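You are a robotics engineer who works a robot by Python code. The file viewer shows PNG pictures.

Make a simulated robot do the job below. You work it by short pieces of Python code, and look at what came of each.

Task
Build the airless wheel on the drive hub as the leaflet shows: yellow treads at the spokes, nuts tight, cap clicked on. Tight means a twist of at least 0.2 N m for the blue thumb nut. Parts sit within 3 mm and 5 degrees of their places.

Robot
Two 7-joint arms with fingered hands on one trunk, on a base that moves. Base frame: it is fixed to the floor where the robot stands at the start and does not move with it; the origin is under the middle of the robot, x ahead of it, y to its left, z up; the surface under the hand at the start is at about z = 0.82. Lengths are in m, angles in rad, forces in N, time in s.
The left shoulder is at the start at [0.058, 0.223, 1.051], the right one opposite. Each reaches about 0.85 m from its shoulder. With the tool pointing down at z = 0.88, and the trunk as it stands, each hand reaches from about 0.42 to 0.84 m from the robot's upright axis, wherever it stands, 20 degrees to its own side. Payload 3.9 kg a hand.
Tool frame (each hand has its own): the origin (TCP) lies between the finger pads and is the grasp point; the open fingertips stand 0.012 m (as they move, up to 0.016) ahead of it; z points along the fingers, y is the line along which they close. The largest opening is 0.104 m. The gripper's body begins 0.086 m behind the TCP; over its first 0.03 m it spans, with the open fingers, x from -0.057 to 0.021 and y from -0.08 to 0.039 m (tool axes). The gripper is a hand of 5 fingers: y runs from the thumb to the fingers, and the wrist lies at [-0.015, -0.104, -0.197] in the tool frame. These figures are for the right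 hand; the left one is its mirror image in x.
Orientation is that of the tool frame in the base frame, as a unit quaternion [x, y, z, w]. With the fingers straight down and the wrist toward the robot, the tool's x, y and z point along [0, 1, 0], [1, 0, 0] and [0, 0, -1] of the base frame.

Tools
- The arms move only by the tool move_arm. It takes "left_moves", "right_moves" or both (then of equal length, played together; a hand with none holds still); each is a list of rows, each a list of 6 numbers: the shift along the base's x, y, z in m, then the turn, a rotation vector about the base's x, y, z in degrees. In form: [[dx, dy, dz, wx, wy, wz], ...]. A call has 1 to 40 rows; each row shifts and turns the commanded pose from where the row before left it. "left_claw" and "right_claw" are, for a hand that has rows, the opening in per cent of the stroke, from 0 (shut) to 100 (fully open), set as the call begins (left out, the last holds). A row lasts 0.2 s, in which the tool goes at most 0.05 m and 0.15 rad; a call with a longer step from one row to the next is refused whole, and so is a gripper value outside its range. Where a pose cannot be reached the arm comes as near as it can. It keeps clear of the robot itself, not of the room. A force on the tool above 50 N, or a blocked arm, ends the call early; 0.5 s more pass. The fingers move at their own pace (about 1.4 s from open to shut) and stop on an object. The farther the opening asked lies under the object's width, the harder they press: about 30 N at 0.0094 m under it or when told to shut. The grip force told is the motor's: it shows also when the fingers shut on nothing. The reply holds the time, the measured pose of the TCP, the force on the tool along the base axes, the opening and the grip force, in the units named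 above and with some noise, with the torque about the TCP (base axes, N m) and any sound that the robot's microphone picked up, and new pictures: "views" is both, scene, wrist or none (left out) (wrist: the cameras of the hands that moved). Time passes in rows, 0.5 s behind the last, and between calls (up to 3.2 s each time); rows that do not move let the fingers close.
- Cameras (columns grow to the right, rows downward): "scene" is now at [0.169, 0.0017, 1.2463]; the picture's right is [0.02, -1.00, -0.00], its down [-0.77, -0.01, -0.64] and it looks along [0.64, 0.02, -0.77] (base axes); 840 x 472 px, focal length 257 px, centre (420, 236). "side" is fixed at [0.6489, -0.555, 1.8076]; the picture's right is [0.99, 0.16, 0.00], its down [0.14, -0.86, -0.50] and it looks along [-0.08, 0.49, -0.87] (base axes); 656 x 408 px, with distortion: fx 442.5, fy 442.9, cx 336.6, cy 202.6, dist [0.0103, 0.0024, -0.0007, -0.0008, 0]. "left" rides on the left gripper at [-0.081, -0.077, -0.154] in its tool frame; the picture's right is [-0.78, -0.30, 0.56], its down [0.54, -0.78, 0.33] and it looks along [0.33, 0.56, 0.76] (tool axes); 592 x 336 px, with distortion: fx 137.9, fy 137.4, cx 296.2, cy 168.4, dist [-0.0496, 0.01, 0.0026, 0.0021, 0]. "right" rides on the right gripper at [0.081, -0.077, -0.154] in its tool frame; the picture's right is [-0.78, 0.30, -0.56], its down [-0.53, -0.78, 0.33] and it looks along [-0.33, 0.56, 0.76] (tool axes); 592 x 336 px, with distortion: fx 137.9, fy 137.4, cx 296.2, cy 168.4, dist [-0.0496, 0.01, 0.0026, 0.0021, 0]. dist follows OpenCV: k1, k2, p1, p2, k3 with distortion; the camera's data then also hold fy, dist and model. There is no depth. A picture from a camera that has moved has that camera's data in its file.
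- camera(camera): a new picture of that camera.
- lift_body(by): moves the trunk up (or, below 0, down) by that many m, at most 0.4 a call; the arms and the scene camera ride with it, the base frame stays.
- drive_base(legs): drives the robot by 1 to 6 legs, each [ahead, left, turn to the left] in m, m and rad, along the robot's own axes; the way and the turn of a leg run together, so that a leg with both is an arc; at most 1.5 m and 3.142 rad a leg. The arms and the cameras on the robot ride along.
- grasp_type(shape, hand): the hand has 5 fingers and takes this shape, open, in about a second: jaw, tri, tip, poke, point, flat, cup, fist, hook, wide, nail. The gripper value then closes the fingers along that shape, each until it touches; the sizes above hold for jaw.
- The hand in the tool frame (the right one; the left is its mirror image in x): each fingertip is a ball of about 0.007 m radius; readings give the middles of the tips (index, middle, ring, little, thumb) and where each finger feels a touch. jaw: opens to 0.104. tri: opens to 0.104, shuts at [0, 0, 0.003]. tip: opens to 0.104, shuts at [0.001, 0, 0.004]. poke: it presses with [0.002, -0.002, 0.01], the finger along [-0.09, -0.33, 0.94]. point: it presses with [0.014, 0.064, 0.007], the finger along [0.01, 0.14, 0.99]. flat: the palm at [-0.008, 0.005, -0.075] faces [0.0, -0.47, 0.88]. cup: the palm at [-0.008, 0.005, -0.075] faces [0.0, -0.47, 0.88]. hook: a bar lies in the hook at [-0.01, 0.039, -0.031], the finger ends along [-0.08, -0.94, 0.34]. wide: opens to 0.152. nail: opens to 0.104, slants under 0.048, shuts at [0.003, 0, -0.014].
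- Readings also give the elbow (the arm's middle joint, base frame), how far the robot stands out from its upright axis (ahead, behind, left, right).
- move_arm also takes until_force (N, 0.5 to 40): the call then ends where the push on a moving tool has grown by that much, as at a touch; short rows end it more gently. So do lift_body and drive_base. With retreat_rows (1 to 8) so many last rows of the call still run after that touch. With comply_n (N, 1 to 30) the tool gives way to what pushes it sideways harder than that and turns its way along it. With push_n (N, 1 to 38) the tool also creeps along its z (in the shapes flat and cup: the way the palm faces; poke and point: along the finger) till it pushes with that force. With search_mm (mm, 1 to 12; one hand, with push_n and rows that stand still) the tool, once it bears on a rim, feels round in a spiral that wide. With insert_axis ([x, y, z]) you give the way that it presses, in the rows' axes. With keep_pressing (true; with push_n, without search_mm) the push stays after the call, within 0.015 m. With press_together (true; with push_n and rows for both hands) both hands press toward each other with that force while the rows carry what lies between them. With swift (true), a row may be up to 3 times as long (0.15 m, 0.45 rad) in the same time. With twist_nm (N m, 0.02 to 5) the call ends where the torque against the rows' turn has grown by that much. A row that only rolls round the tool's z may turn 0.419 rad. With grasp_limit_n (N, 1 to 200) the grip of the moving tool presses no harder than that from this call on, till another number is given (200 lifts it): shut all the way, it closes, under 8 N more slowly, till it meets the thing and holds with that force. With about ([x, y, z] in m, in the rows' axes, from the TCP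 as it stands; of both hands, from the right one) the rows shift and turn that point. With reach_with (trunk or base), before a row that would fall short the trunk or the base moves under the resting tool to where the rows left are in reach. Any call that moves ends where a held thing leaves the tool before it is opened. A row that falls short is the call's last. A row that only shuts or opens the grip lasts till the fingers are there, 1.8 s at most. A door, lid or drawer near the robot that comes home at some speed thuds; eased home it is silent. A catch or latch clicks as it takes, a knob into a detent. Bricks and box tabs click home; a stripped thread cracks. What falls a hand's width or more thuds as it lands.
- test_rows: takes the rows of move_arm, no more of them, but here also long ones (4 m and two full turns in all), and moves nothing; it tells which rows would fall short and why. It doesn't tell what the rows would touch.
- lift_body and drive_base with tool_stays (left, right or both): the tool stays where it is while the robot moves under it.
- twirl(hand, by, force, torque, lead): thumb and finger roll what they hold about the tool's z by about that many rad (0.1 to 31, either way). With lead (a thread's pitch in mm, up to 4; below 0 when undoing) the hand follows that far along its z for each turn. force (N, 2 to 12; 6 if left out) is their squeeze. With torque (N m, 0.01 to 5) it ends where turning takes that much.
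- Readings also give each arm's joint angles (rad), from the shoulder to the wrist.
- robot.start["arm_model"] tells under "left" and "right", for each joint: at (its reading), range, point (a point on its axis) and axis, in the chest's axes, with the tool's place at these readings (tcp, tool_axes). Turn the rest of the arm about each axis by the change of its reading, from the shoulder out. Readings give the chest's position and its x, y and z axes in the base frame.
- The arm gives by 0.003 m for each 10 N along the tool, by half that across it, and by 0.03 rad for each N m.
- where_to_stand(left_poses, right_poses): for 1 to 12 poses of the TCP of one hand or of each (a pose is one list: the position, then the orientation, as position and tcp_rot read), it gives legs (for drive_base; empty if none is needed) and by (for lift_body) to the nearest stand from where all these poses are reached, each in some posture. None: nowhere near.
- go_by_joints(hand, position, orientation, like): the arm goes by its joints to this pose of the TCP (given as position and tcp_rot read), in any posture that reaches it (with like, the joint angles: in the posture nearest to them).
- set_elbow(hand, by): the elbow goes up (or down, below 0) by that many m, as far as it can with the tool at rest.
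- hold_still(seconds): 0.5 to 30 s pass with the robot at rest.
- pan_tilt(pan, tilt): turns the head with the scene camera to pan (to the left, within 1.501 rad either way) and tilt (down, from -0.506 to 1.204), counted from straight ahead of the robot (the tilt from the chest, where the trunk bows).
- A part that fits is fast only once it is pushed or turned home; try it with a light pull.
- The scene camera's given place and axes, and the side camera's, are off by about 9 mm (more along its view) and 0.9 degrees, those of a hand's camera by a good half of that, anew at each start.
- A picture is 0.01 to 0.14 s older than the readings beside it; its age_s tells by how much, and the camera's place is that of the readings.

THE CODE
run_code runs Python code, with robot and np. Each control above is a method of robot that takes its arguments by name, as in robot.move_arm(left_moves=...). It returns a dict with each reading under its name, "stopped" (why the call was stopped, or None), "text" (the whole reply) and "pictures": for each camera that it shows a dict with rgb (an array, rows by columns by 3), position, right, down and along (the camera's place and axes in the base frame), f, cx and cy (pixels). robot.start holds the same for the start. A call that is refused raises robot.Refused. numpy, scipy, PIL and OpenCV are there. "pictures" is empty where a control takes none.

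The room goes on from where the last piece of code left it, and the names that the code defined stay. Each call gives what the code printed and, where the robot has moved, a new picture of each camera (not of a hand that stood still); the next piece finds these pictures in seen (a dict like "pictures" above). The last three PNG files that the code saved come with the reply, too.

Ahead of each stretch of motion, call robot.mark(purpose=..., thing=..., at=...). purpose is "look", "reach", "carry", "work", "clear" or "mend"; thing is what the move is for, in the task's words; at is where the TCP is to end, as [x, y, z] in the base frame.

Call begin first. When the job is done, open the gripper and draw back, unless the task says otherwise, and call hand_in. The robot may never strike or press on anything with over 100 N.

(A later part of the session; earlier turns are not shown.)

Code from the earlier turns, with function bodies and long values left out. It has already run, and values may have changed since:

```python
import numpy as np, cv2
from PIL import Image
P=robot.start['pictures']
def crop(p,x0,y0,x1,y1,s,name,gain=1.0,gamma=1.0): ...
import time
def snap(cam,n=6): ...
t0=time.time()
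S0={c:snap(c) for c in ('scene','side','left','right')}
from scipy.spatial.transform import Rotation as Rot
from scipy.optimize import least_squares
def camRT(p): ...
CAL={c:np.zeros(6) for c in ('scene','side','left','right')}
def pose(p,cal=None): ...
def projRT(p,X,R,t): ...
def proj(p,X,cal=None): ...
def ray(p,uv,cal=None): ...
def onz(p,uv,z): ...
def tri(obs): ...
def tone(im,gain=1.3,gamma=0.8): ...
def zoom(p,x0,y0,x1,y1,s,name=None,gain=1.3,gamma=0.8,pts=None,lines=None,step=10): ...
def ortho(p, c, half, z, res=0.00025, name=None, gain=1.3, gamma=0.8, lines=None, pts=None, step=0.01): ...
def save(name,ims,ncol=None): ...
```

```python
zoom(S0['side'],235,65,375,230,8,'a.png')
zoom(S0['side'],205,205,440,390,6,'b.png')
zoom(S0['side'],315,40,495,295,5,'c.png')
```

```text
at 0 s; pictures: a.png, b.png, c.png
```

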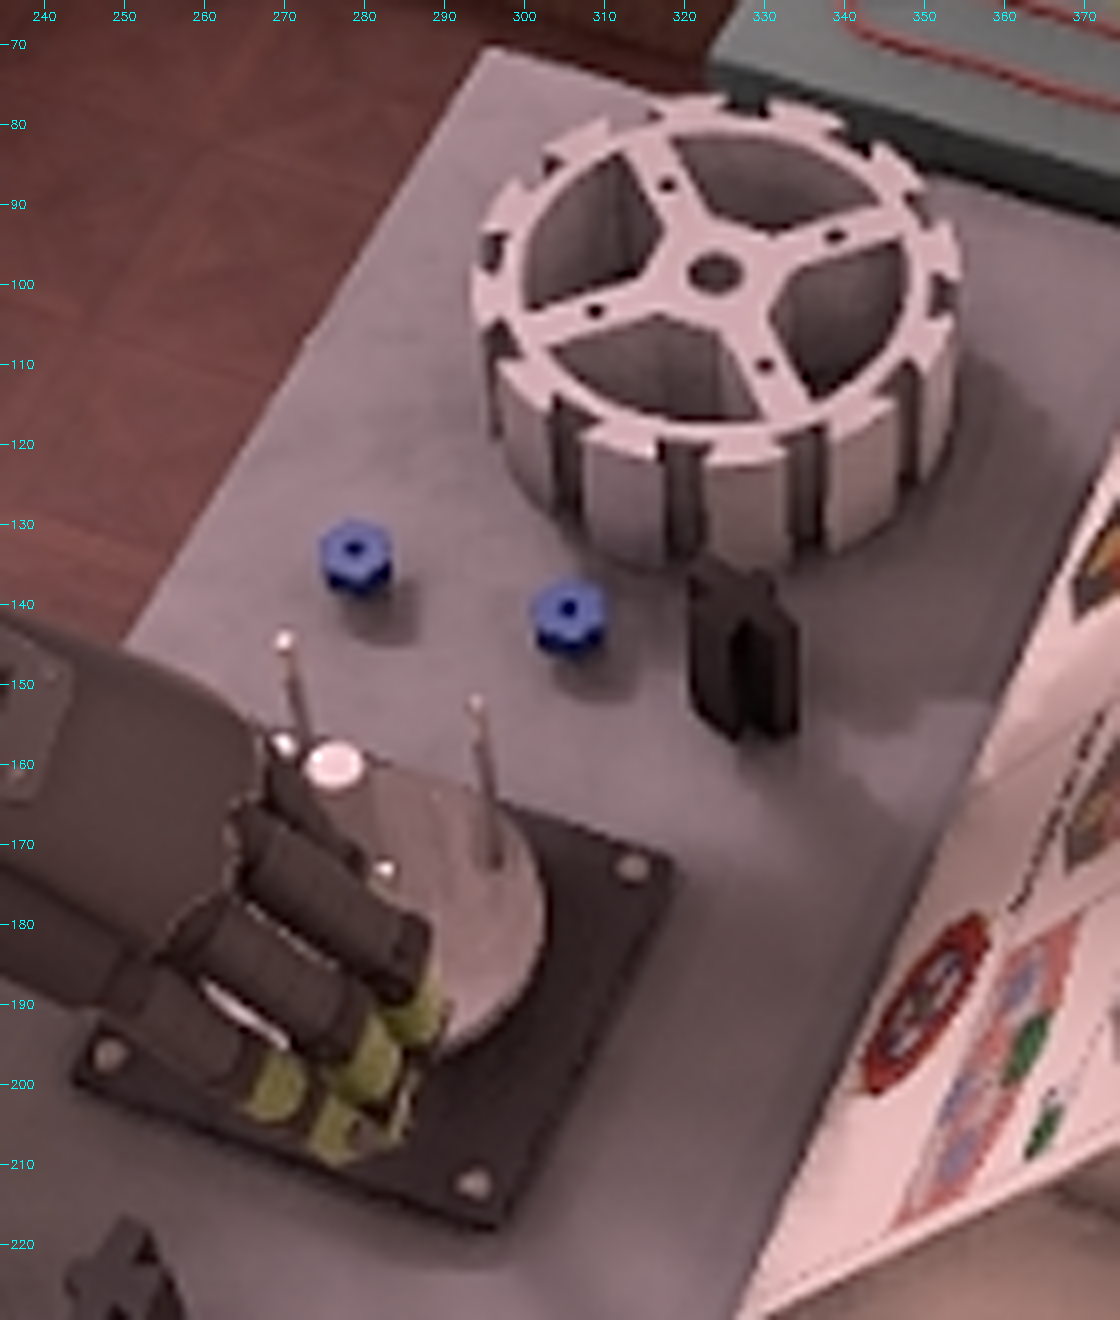

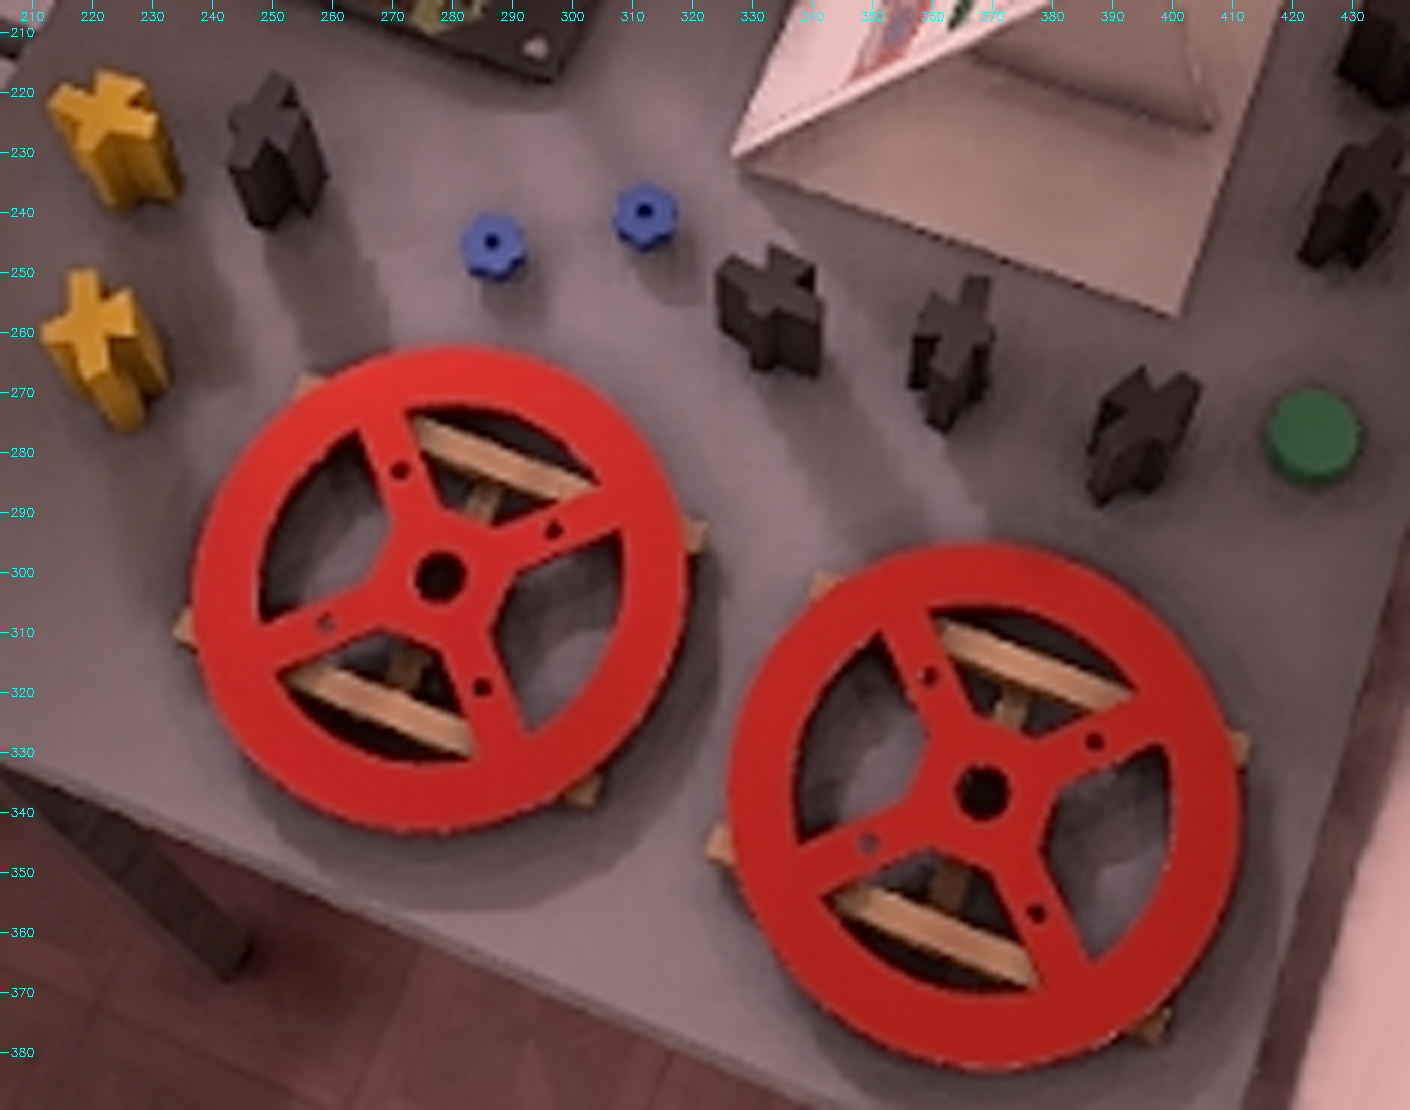

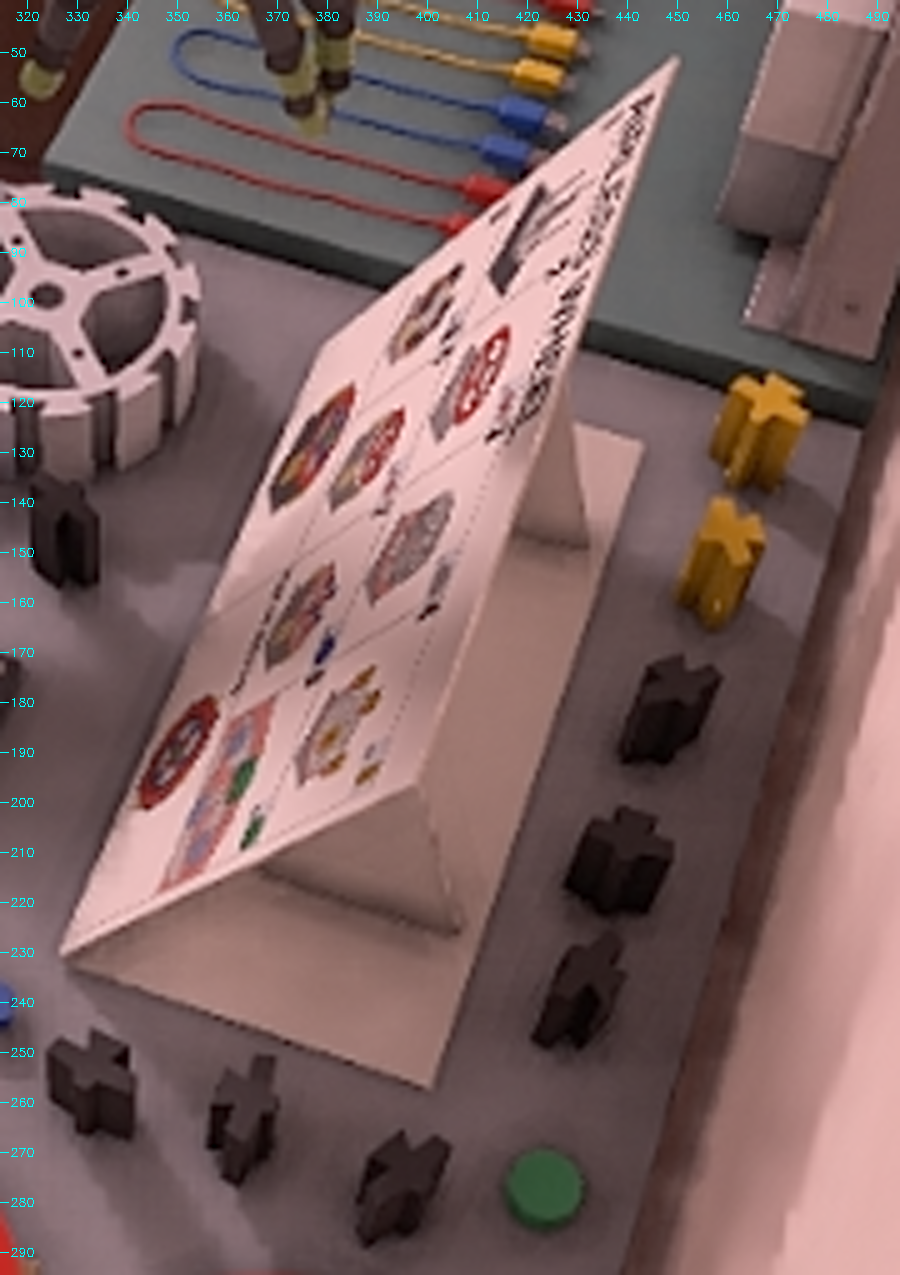

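```python
OBS=[]  # (pic, name, uv, sigma)
def addz(p,x0,y0,s,d,sig=0.3):
    for k,v in d.items(): OBS.append((p,k,(np.array(v,float)+.5)/s-.5+[x0,y0],sig if not k.startswith(('lf','tb','tip','sb')) else 2.5*sig))
sc,sd,lf,rt=S0['scene'],S0['side'],S0['left'],S0['right']
addz(sc,345,200,10,dict(sFL=(407,380),sFR=(1024,502),sNL=(175,941),sNR=(899,1108),axle=(614,337),sbFL=(503,445),sbFR=(838,516),sbNL=(392,735),sbNR=(759,817),tipFL=(471,118),tipFR=(856,196),tipNL=(341,430),tipNR=(762,526),lfBR=(1168,207)))
addz(sc,210,185,9,dict(cC=(526,341),cF=(484,207),cR=(745,262),cN=(567,488),cL=(288,425),nA=(1108,600),nB=(943,929),lfBL=(702,50)))
addz(sc,465,145,7,dict(p2C=(617,240),p2FL=(520,175),p2FR=(701,202),p2NL=(531,282),p2NR=(726,314),p1C=(686,706),p1FL=(562,604),p1FR=(787,645),p1NL=(575,774),p1NR=(821,822),nC=(98,572),nD=(206,729),cap=(135,62),tbFR=(873,140)))
addz(sc,270,35,6,dict(lfTR=(1328,155)))
addz(sd,235,65,8,dict(cC=(716,273),cL=(667,185),cF=(835,236),cR=(765,365),cN=(595,311),nB=(354,548),nA=(569,608),sFL=(632,867),sFR=(474,1184),sNR=(109,1055),axle=(335,764),tipNL=(284,638),tipFL=(476,702),sbFL=(494,862),tbNL=(487,47)))
addz(sd,205,205,6,dict(nD=(492,242),nC=(645,211),p1C=(440,576),p1NL=(400,470),p1FL=(554,530),p1FR=(482,687),p1NR=(325,624),p2C=(983,792),p2NL=(929,677),p2FL=(1094,741),p2FR=(1037,913),p2NR=(868,843),cap=(1314,433),lfBR=(733,155)))
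addz(sd,315,40,5,dict(lfTR=(415,785),lfBL=(322,343)))
addz(lf,260,20,4,dict(sFL=(553,812),sFR=(812,771),sNL=(654,1055),axle=(814,948),nA=(447,930),nB=(499,1079),nC=(856,621),nD=(1036,691),cC=(252,942),cR=(286,890),cN=(305,996),cL=(219,996),p2C=(1001,235),p2FL=(880,244),p2FR=(1043,170),p2NR=(1167,221),p2NL=(962,296),p1FL=(1275,489),lfTR=(688,88),lfBR=(744,614),lfBL=(180,765),tbNL=(172,1158),tbFR=(1130,27)),0.4)
addz(rt,0,0,4,dict(sFL=(697,624),sFR=(843,747),sNR=(668,904),sNL=(467,763),axle=(645,708),nA=(475,579),nB=(270,670),nC=(969,727),nD=(958,804),cC=(178,342),cF=(220,274),cR=(366,383),cN=(132,415),p1C=(1110,866),p2C=(1216,697),lfBL=(500,284),lfBR=(948,680),lfTR=(1208,398),cap=(1133,547)),0.4)
LEVEL=[['sFL','sFR','sNL','sNR'],['nA','nB','nC','nD'],['cC','cF','cR','cN','cL'],['p1C','p1FL','p1FR','p1NL','p1NR','p2C','p2FL','p2FR','p2NL','p2NR'],['tbNL','tbFR'],['lfBL','lfBR'],['sbFL','sbFR','sbNL','sbNR'],['tipFL','tipFR','tipNL','tipNR']]
LM={}
def BA(verbose=True):
    cams=list(CAL); names=sorted({o[1] for o in OBS})
    X0=[]
    for n in names:
        ob=[(o[0],o[2]) for o in OBS if o[1]==n]
        X0.append(LM[n] if n in LM else (tri(ob) if len(ob)>1 else onz(ob[0][0],ob[0][1],0.88)))
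    x0=np.r_[np.concatenate([CAL[c] for c in cams]),np.ravel(X0)]
    ix={n:i for i,n in enumerate(names)}
    def f(x,det=False):
        cal={c:x[6*i:6*i+6] for i,c in enumerate(cams)}; X=x[24:].reshape(-1,3); r=[]
        for p,n,uv,s in OBS: r.append((proj(p,X[ix[n]],cal[p['cam']])-uv)/s)
        if det: return r
        for c in cams:
            k=1 if c in('scene','side') else .55
            r.append(cal[c]/(k*np.array([.009,.009,.009,.005,.005,.007])))
        for L in LEVEL:
            z=np.array([X[ix[n],2] for n in L if n in ix]); r.append((z-z.mean())/0.0002)
        return np.concatenate(r)
    s=least_squares(f,x0,loss='soft_l1',x_scale=0.005)
    for i,c in enumerate(cams): CAL[c]=s.x[6*i:6*i+6].copy()
    for n in names: LM[n]=s.x[24:].reshape(-1,3)[ix[n]].copy()
    r=f(s.x,True)
    if verbose:
        print('rms',np.sqrt(np.mean(np.square(r))))
        for o,e in zip(OBS,r):
            if np.linalg.norm(e)>2.5: print('out',o[0]['cam'],o[1],e*o[3])
        for c in cams: print(c,CAL[c])
BA()
for n in LM: print(n,LM[n])
```

```text
rms 0.4038095386640921
scene [-0.0061  0.0172 -0.0047 -0.0025  0.005   0.0007]
side [-0.0016  0.0056  0.0046 -0.002   0.0003 -0.0013]
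left [-0.0032 -0.0007 -0.004   0.0017  0.0002 -0.0005]
right [ 0.0015  0.0049  0.0001  0.0008 -0.0048 -0.0002]
axle [0.4148 0.0247 0.9414]
cC [0.484  0.288  0.8822]
cF [0.5227 0.3118 0.8822]
cL [0.4603 0.3263 0.8822]
cN [0.4459 0.2646 0.8821]
cR [0.5077 0.2495 0.8822]
cap [ 0.7945 -0.1713  0.8361]
lfBL [0.6385 0.3241 0.827 ]
lfBR [ 0.5518 -0.0874  0.827 ]
lfTR [ 0.6981 -0.1185  1.0867]
nA [0.452  0.1702 0.8382]
nB [0.3735 0.1843 0.8382]
nC [ 0.523  -0.1202  0.8382]
nD [ 0.4653 -0.1431  0.8382]
p1C [ 0.4751 -0.2799  0.8394]
p1FL [ 0.5132 -0.256   0.8394]
p1FR [ 0.4989 -0.3177  0.8394]
p1NL [ 0.451  -0.2417  0.8394]
p1NR [ 0.4369 -0.3038  0.8394]
p2C [ 0.6842 -0.3268  0.8394]
p2FL [ 0.7215 -0.3025  0.8394]
p2FR [ 0.7079 -0.3648  0.8394]
p2NL [ 0.6601 -0.2891  0.8394]
p2NR [ 0.6458 -0.3511  0.8394]
sFL [0.4921 0.0732 0.833 ]
sFR [ 0.4642 -0.0514  0.833 ]
sNL [0.3667 0.1015 0.833 ]
sNR [ 0.3393 -0.0237  0.8329]
sbFL [0.4527 0.0487 0.8635]
sbFR [ 0.4381 -0.013   0.8635]
sbNL [0.3907 0.0632 0.8635]
sbNR [0.3763 0.0007 0.8635]
tbFR [ 0.7741 -0.4638  0.8204]
tbNL [0.366  0.4455 0.8204]
tipFL [0.4536 0.0489 0.9485]
tipFR [ 0.4384 -0.0125  0.9485]
tipNL [0.3909 0.0626 0.9485]
tipNR [0.375  0.0015 0.9485]
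at 0 s; pictures: none, as the robot has not moved
```

```python
save('a.png',[ortho(p,LM['cC'],0.1,0.8822,0.0003) for p in (sc,sd,lf,rt)],2)
save('b.png',[ortho(p,LM['p1C'],0.11,0.8394,0.0003) for p in (sc,sd)],2)
save('c.png',[ortho(p,[0.335,-0.155],0.085,0.88,0.00028,gain=2) for p in (sc,sd,rt)],2)
```

```text
at 0 s; pictures: a.png, b.png, c.png
```

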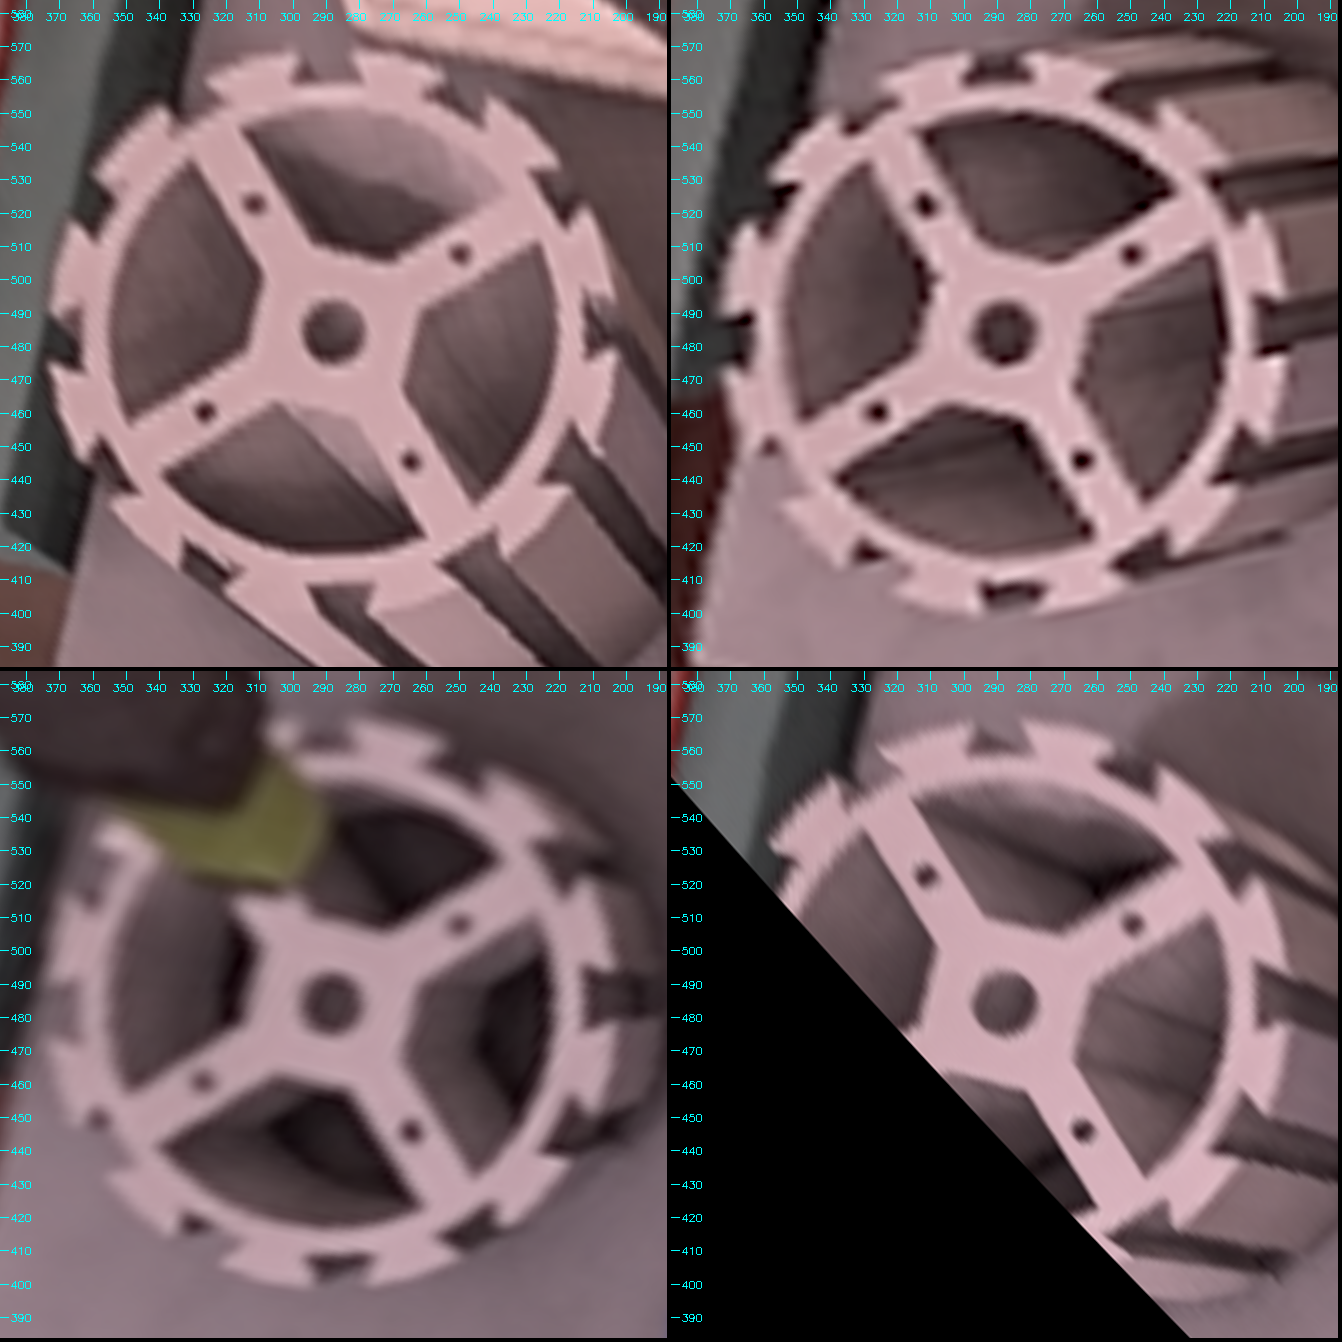

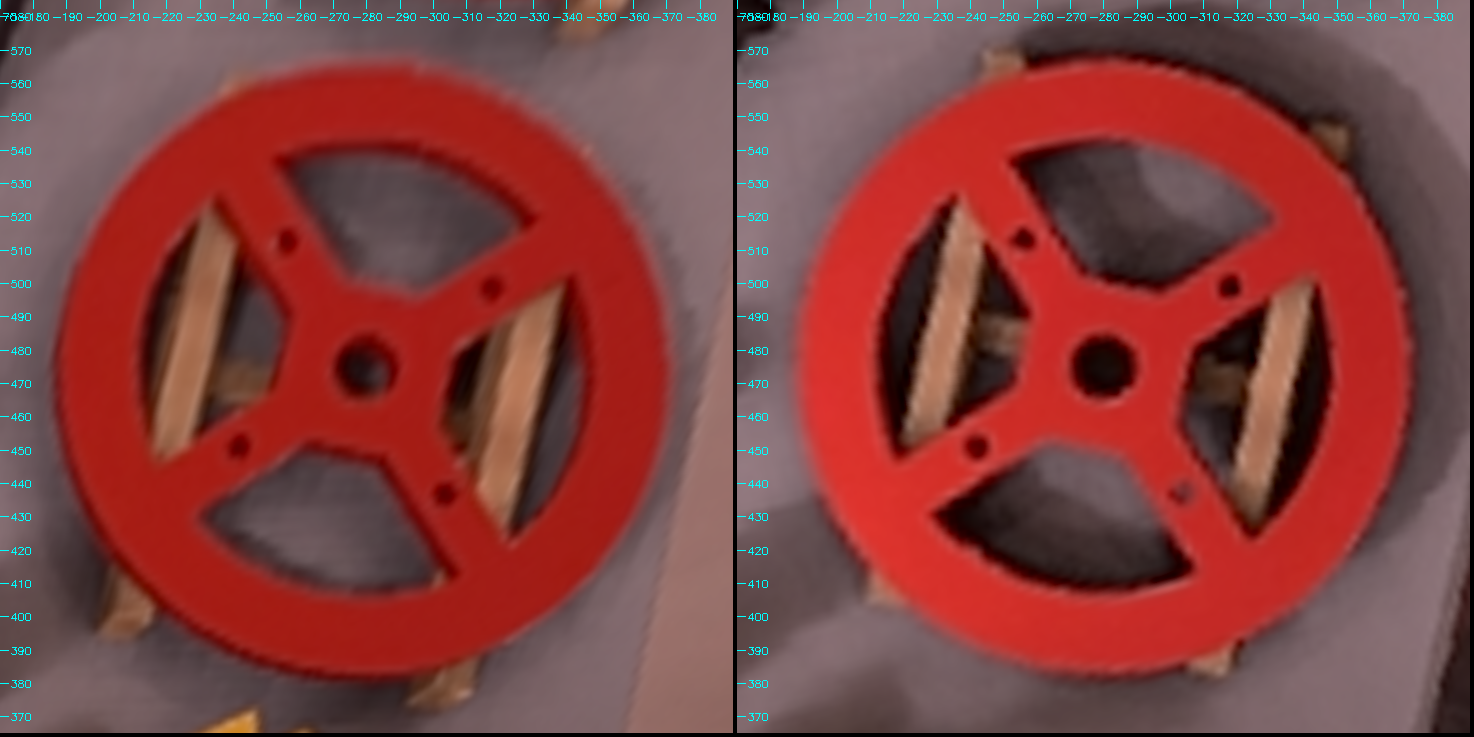

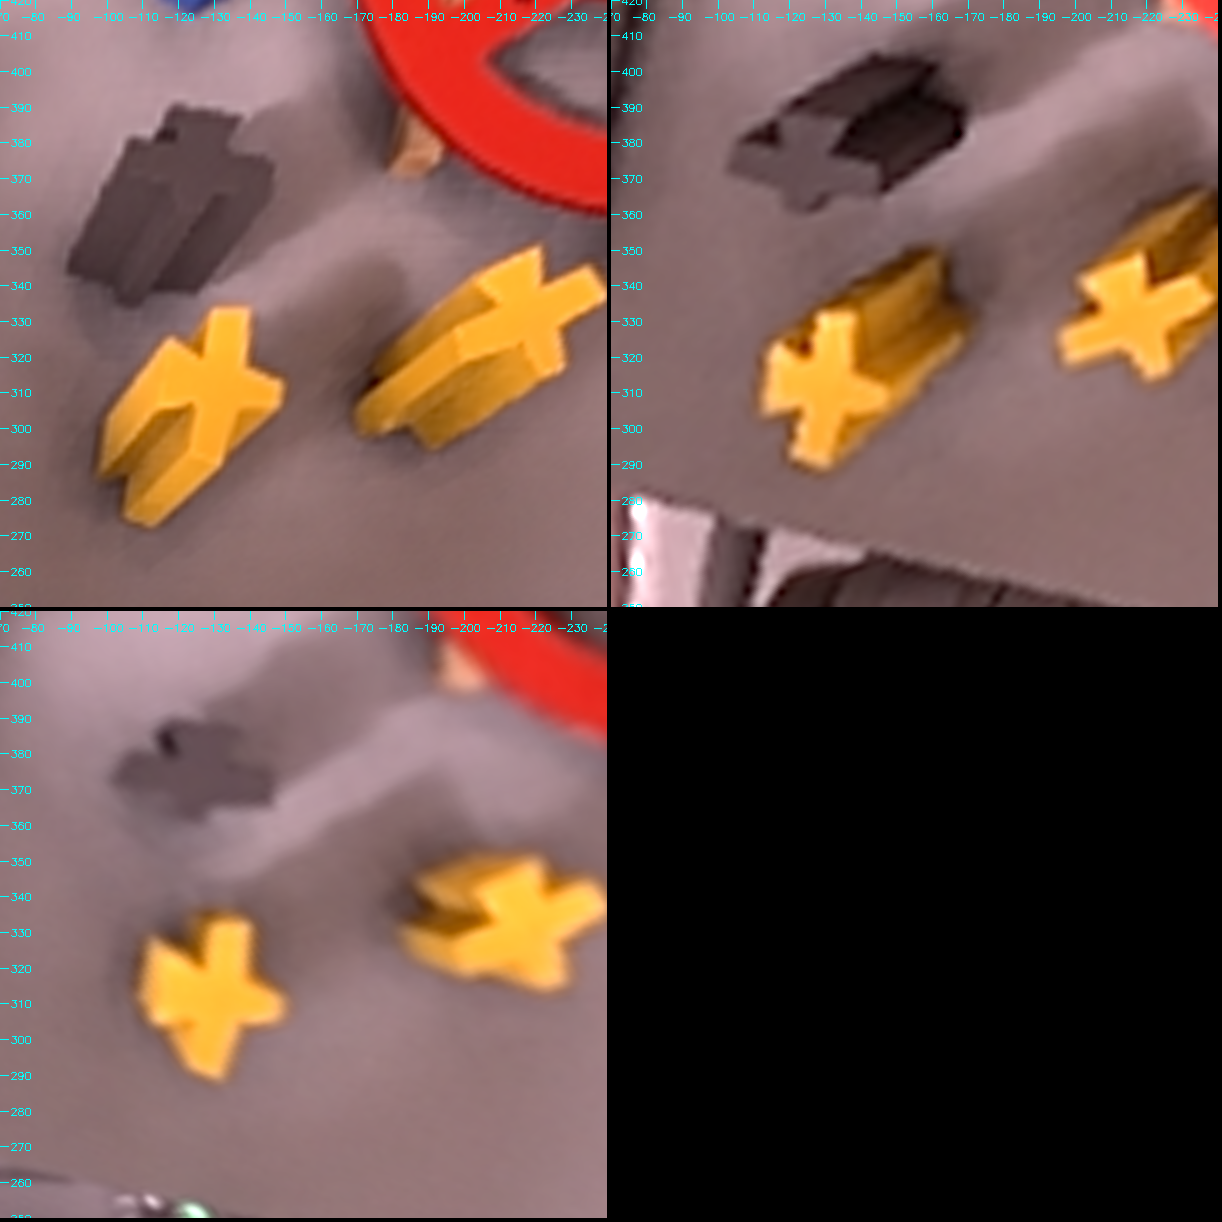

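```python
from scipy.ndimage import gaussian_filter
ZT=0.8208
def Rz(a): return Rot.from_euler('z',a,degrees=True).as_matrix()
# tread frame: x = outward (lug), origin on pad's inner face centre, z=0 at the bottom.  mm params
SH={'Y':dict(w=22,t=11,d=9,n=7,e=10,h=12,b=7,c=4,H=60,k=0,w2=22),'K':dict(w=22,t=11,d=9,n=7,e=10,h=5,b=6,c=4,H=60,k=0,w2=22)}
def tpoly(s):
    h=[(-s['d'],s['e']),(0,s['n']),(-s['k'],s['w']),(s['t']-s['k'],s['w2']),(s['t'],s['b']),(s['t']+s['h'],s['c'])]
    P=h+[(x,-y) for x,y in h[::-1]]
    return np.array(P[::-1])/1000.
def prism_faces(P,H,R,t):
    n=len(P); B=np.c_[P,np.zeros(n)]@R.T+t; T=np.c_[P,np.full(n,H)]@R.T+t
    F=[np.array([B[i],B[(i+1)%n],T[(i+1)%n],T[i]]) for i in range(n)]
    return F+[T,B[::-1]]
def fnormal(f):
    n=np.sum(np.cross(f,np.roll(f,-1,0)),0); return n/np.linalg.norm(n)
def wire(p,F):
    c=pose(p)[1]; return [proj(p,np.r_[f,f[:1]]) for f in F if fnormal(f)@(c-f[0])>0]
SS=8
def render(p,F,roi,blur):
    x0,y0,x1,y1=roi; R,c=pose(p); idm=np.zeros(((y1-y0)*SS,(x1-x0)*SS),np.uint8)
    order=list(np.argsort([-np.linalg.norm(f.mean(0)-c) for f in F[:-2]]))+[len(F)-2,len(F)-1]
    for i in order:
        f=F[i]
        if fnormal(f)@(c-f[0])<=0: continue
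        u=(projRT(p,f,R,c)-[x0,y0]+.5)*SS-.5
        cv2.fillPoly(idm,[np.round(u*16).astype(np.int32)],int(i+1),cv2.LINE_8,4)
    M=[]
    for i in range(len(F)):
        m=(idm==i+1)
        if m.any():
            m=cv2.resize(m.astype(np.float32),(x1-x0,y1-y0),interpolation=cv2.INTER_AREA); M.append(cv2.GaussianBlur(m,(0,0),blur))
    return np.array(M)
BLUR=dict(scene=0.55,side=0.55,left=0.6,right=0.6)
def prep(p,F,pad=2.5,mask=None):
    u=proj(p,np.concatenate(F)); H,W=p['rgb'].shape[:2]
    roi=(max(0,int(u[:,0].min()-6)),max(0,int(u[:,1].min()-6)),min(W,int(u[:,0].max()+7)),min(H,int(u[:,1].max()+7)))
    M=render(p,F,roi,0.3).sum(0)>0.5
    w=cv2.distanceTransform((~M).astype(np.uint8),cv2.DIST_L2,5)<=pad
    x0,y0,x1,y1=roi
    if mask is not None: w&=mask[y0:y1,x0:x1]
    I=p['rgb'][y0:y1,x0:x1].astype(np.float32)
    yy,xx=np.mgrid[0:y1-y0,0:x1-x0]; xx=xx[w]; yy=yy[w]
    # smooth background basis by angle
    a=np.arctan2(yy-yy.mean(),xx-xx.mean()); Bg=np.stack([np.ones_like(a)]+[g(k*a) for k in (1,2,3) for g in (np.cos,np.sin)],1)
    return dict(p=p,roi=roi,w=w,I=I[w],Bg=Bg)
def resid(d,F):
    M=render(d['p'],F,d['roi'],BLUR[d['p']['cam']])[:,d['w']].T
    tot=M.sum(1,keepdims=True)
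    A=np.c_[M,(1-tot)*d['Bg']]
    # weak prior: faces near the mean object colour
    mu=(tot**4*d['I']).sum(0)/(tot**4).sum(); lam=0.15
    G=A.T@A; G[np.arange(M.shape[1]),np.arange(M.shape[1])]+=lam; G+=1e-6*np.eye(len(G))
    b=A.T@d['I']; b[:M.shape[1]]+=lam*mu
    return (A@np.linalg.solve(G,b)-d['I']).ravel()
def gn(fun,x,steps,it=12,c=10.):
    x=np.array(x,float); steps=np.array(steps,float); cost=lambda r:np.sum(np.sqrt(1+(r/c)**2))
    r=fun(x)
    for k in range(it):
        J=np.stack([(fun(x+np.eye(len(x))[i]*steps[i])-fun(x-np.eye(len(x))[i]*steps[i]))/2 for i in range(len(x))],1)
        w=1/np.sqrt(1+(r/c)**2); Hh=J.T@(J*w[:,None]); dx=-np.linalg.solve(Hh+1e-3*np.eye(len(x))*np.trace(Hh)/len(x),J.T@(w*r))
        dx=dx/max(1,np.abs(dx).max()/4); best=None
        for a in (2,1,.4):
            r2=fun(x+a*dx*steps)
            if cost(r2)<cost(r if best is None else best[1]): best=(a,r2)
        if best is None: break
        x=x+best[0]*dx*steps; r=best[1]
        if np.abs(best[0]*dx).max()<0.05: break
    return x,np.sqrt(np.mean(r**2))
def tF(kind,x,y,a,z=None,s=None):
    s=s or SH[kind]; return prism_faces(tpoly(s),s['H']/1000,Rz(a),np.array([x,y,ZT if z is None else z]))
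TR={'Y1':[0.3125,-0.125,-100],'Y2':[0.3365,-0.2145,-155],'K1':[0.379,-0.1245,172]}
save('a.png',[ortho(p,[0.335,-0.165],0.085,0.8808,0.00025,gain=2,lines=[np.r_[tF(k[0],*v)[-2],tF(k[0],*v)[-2][:1]] for k,v in TR.items()]) for p in (sc,sd)],2)
save('b.png',[ortho(sd,[0.68,-0.13],0.15,0.8808,0.00025,gain=3,step=0.02)])
save('c.png',[ortho(sd,[0.83,0.09],0.21,0.8808,0.0003,gain=3,step=0.02)[350:1100]])
```

```text
at 0 s; pictures: a.png, b.png, c.png
```

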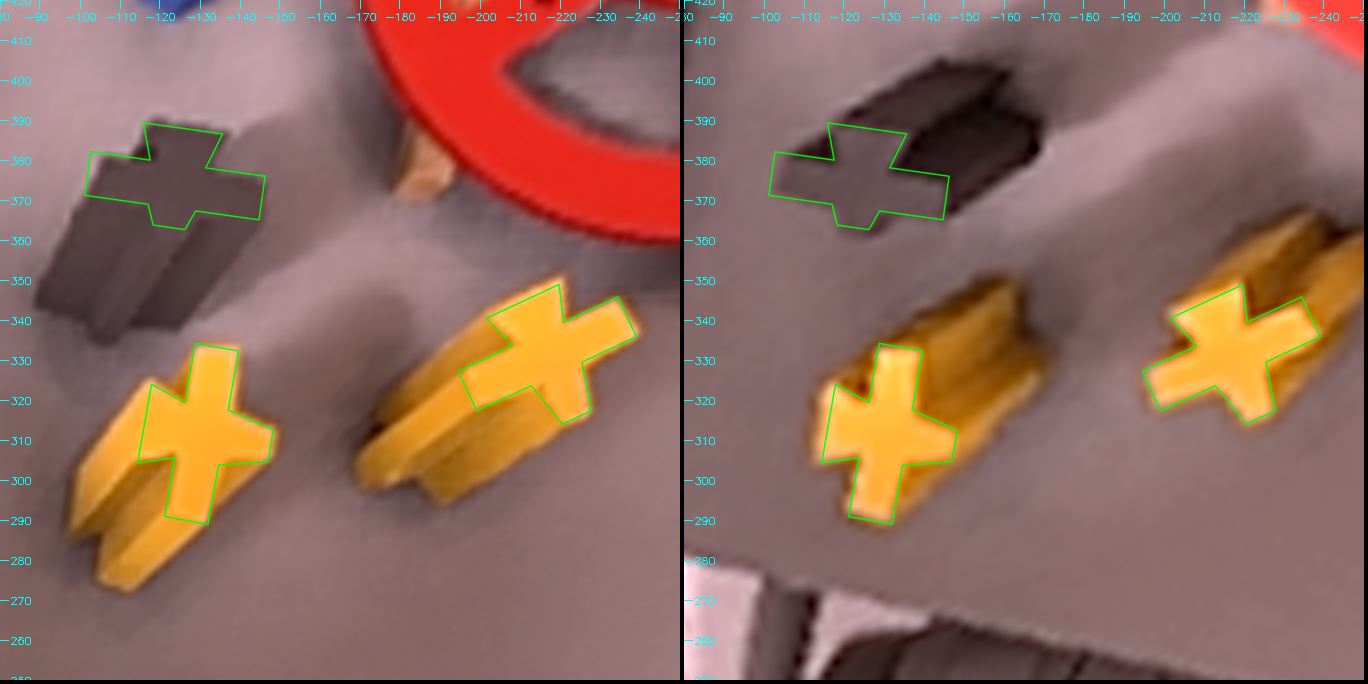

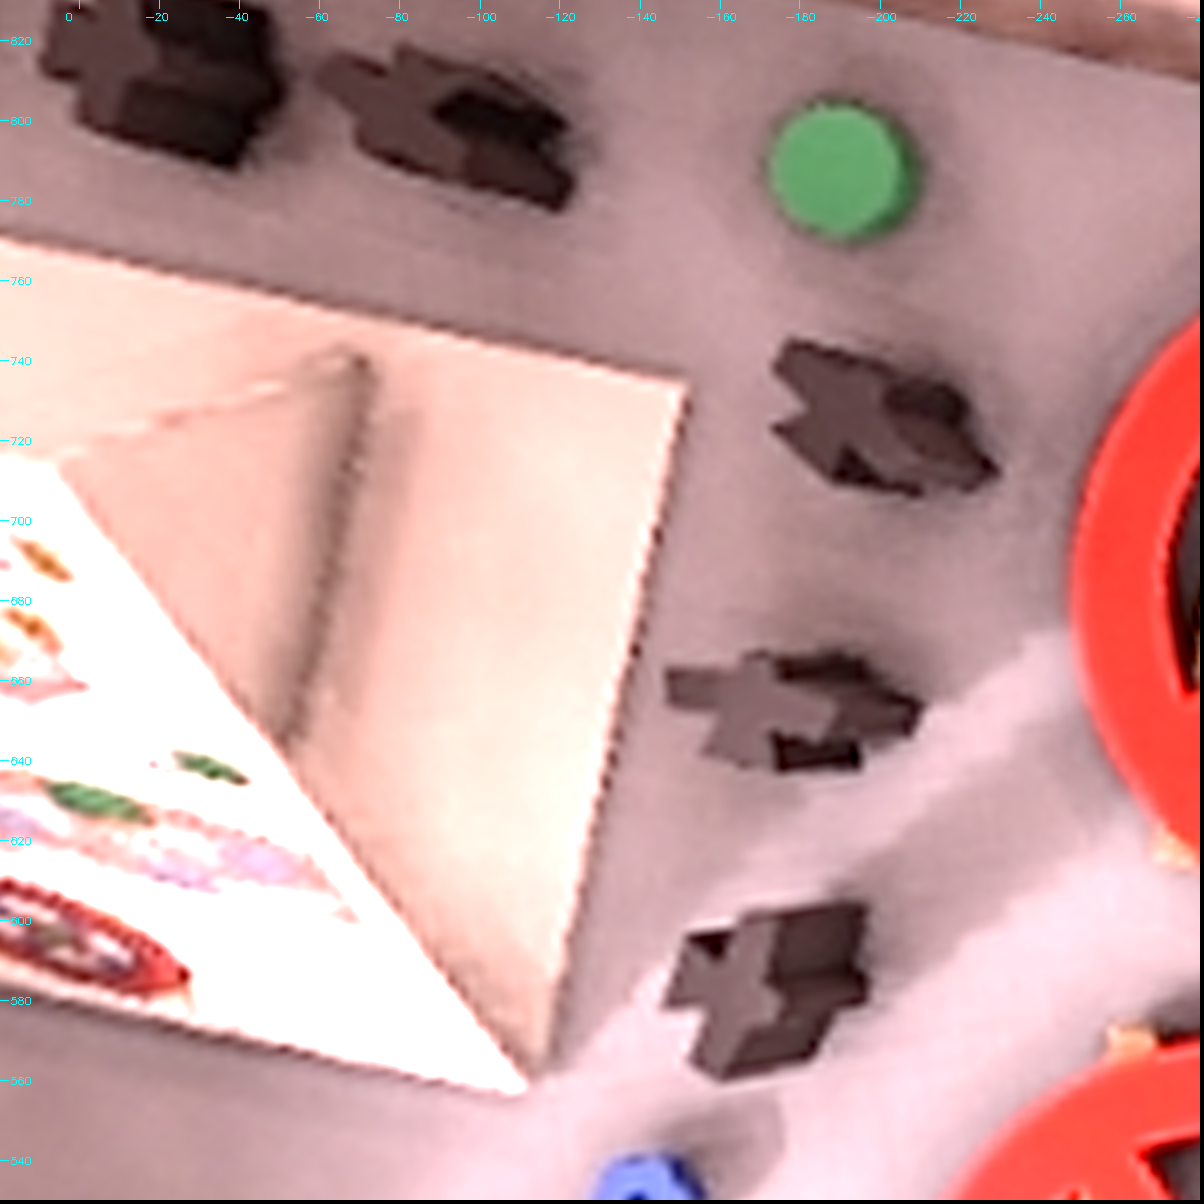

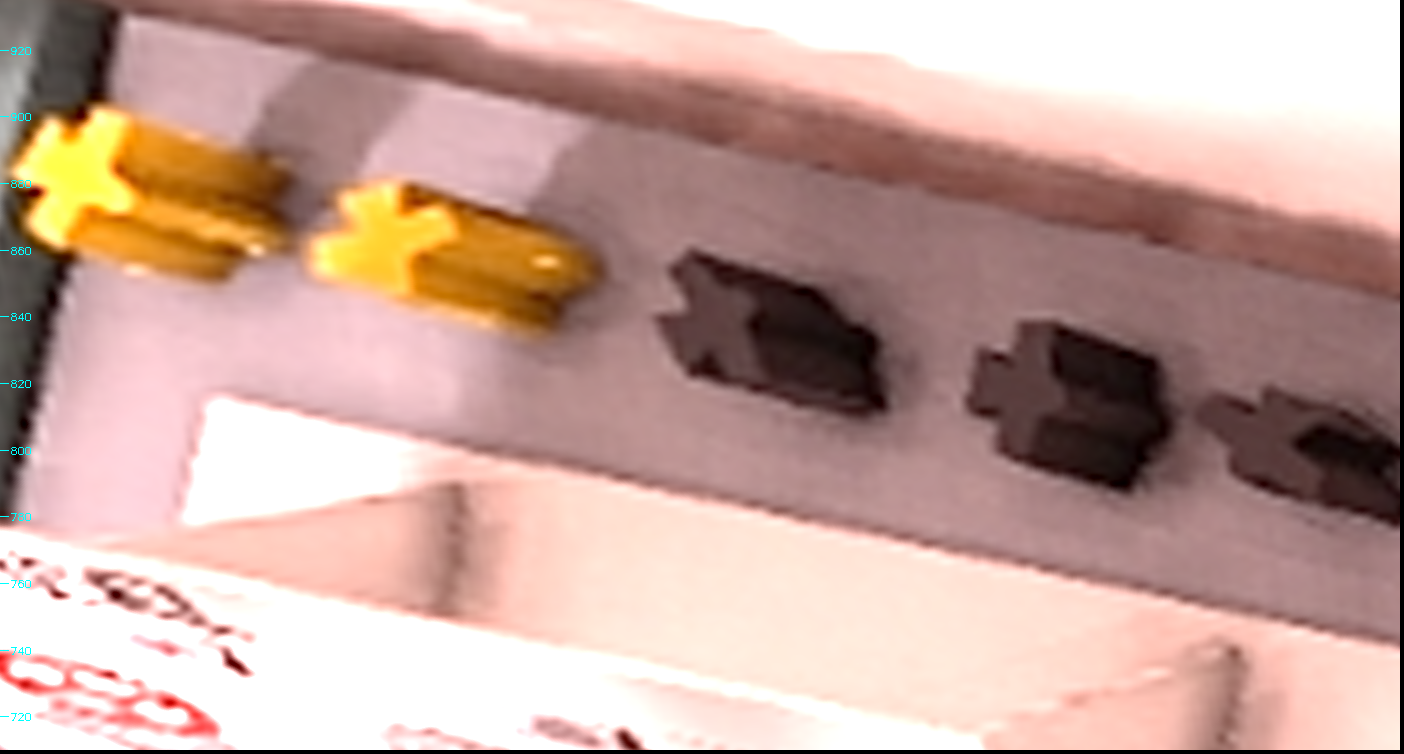

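```python
t0=time.time()
keys=['w','t','d','n','e','h','b','c','H','w2']
for rep in range(2):
    D={k:[prep(p,tF('Y',*TR[k])) for p in (sc,sd,rt)] for k in ('Y1','Y2')}
    def f(x):
        s=dict(SH['Y']); s.update(zip(keys,x[6:]))
        return np.concatenate([resid(d,tF('Y',*x[3*i:3*i+3],s=s)) for i,k in enumerate(D) for d in D[k]])
    x,e=gn(f,TR['Y1']+TR['Y2']+[SH['Y'][k] for k in keys],[3e-4,3e-4,1]*2+[.3]*len(keys))
    TR['Y1']=list(x[:3]);TR['Y2']=list(x[3:6]); SH['Y'].update(zip(keys,x[6:]))
    print(x,e,time.time()-t0)
def showT(pics,F,s=10,gain=2):
    out=[]
    for p in pics:
        u=proj(p,np.concatenate(F)); c=(u.max(0)+u.min(0))/2; h=np.ptp(u,axis=0).max()/2+6; ss=int(max(2,s*25//h))
        out.append(zoom(p,c[0]-h,c[1]-h,c[0]+h,c[1]+h,ss,gain=gain,lines=wire(p,F)))
    return out
save('a.png',showT((sc,sd,rt),tF('Y',*TR['Y1']),9)+showT((sc,sd,rt),tF('Y',*TR['Y2']),9),3)
save('b.png',[zoom(sc,485,288,585,350,12,gain=2)])
```

```text
[   0.3131   -0.1255 -100.1852    0.3364   -0.2152 -155.6777   20.3613   10.6733   10.4975    6.3897   10.6581   12.2617    6.2096    3.1535   60.4103
   22.0806] 7.921178768411148 4.0299906730651855
[   0.3131   -0.1255 -100.1852    0.3364   -0.2152 -155.6777   20.3613   10.6733   10.4975    6.3897   10.6581   12.2617    6.2096    3.1535   60.4103
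   22.0806] 7.891882838827116 4.897555351257324
at 0 s; pictures: a.png, b.png
```

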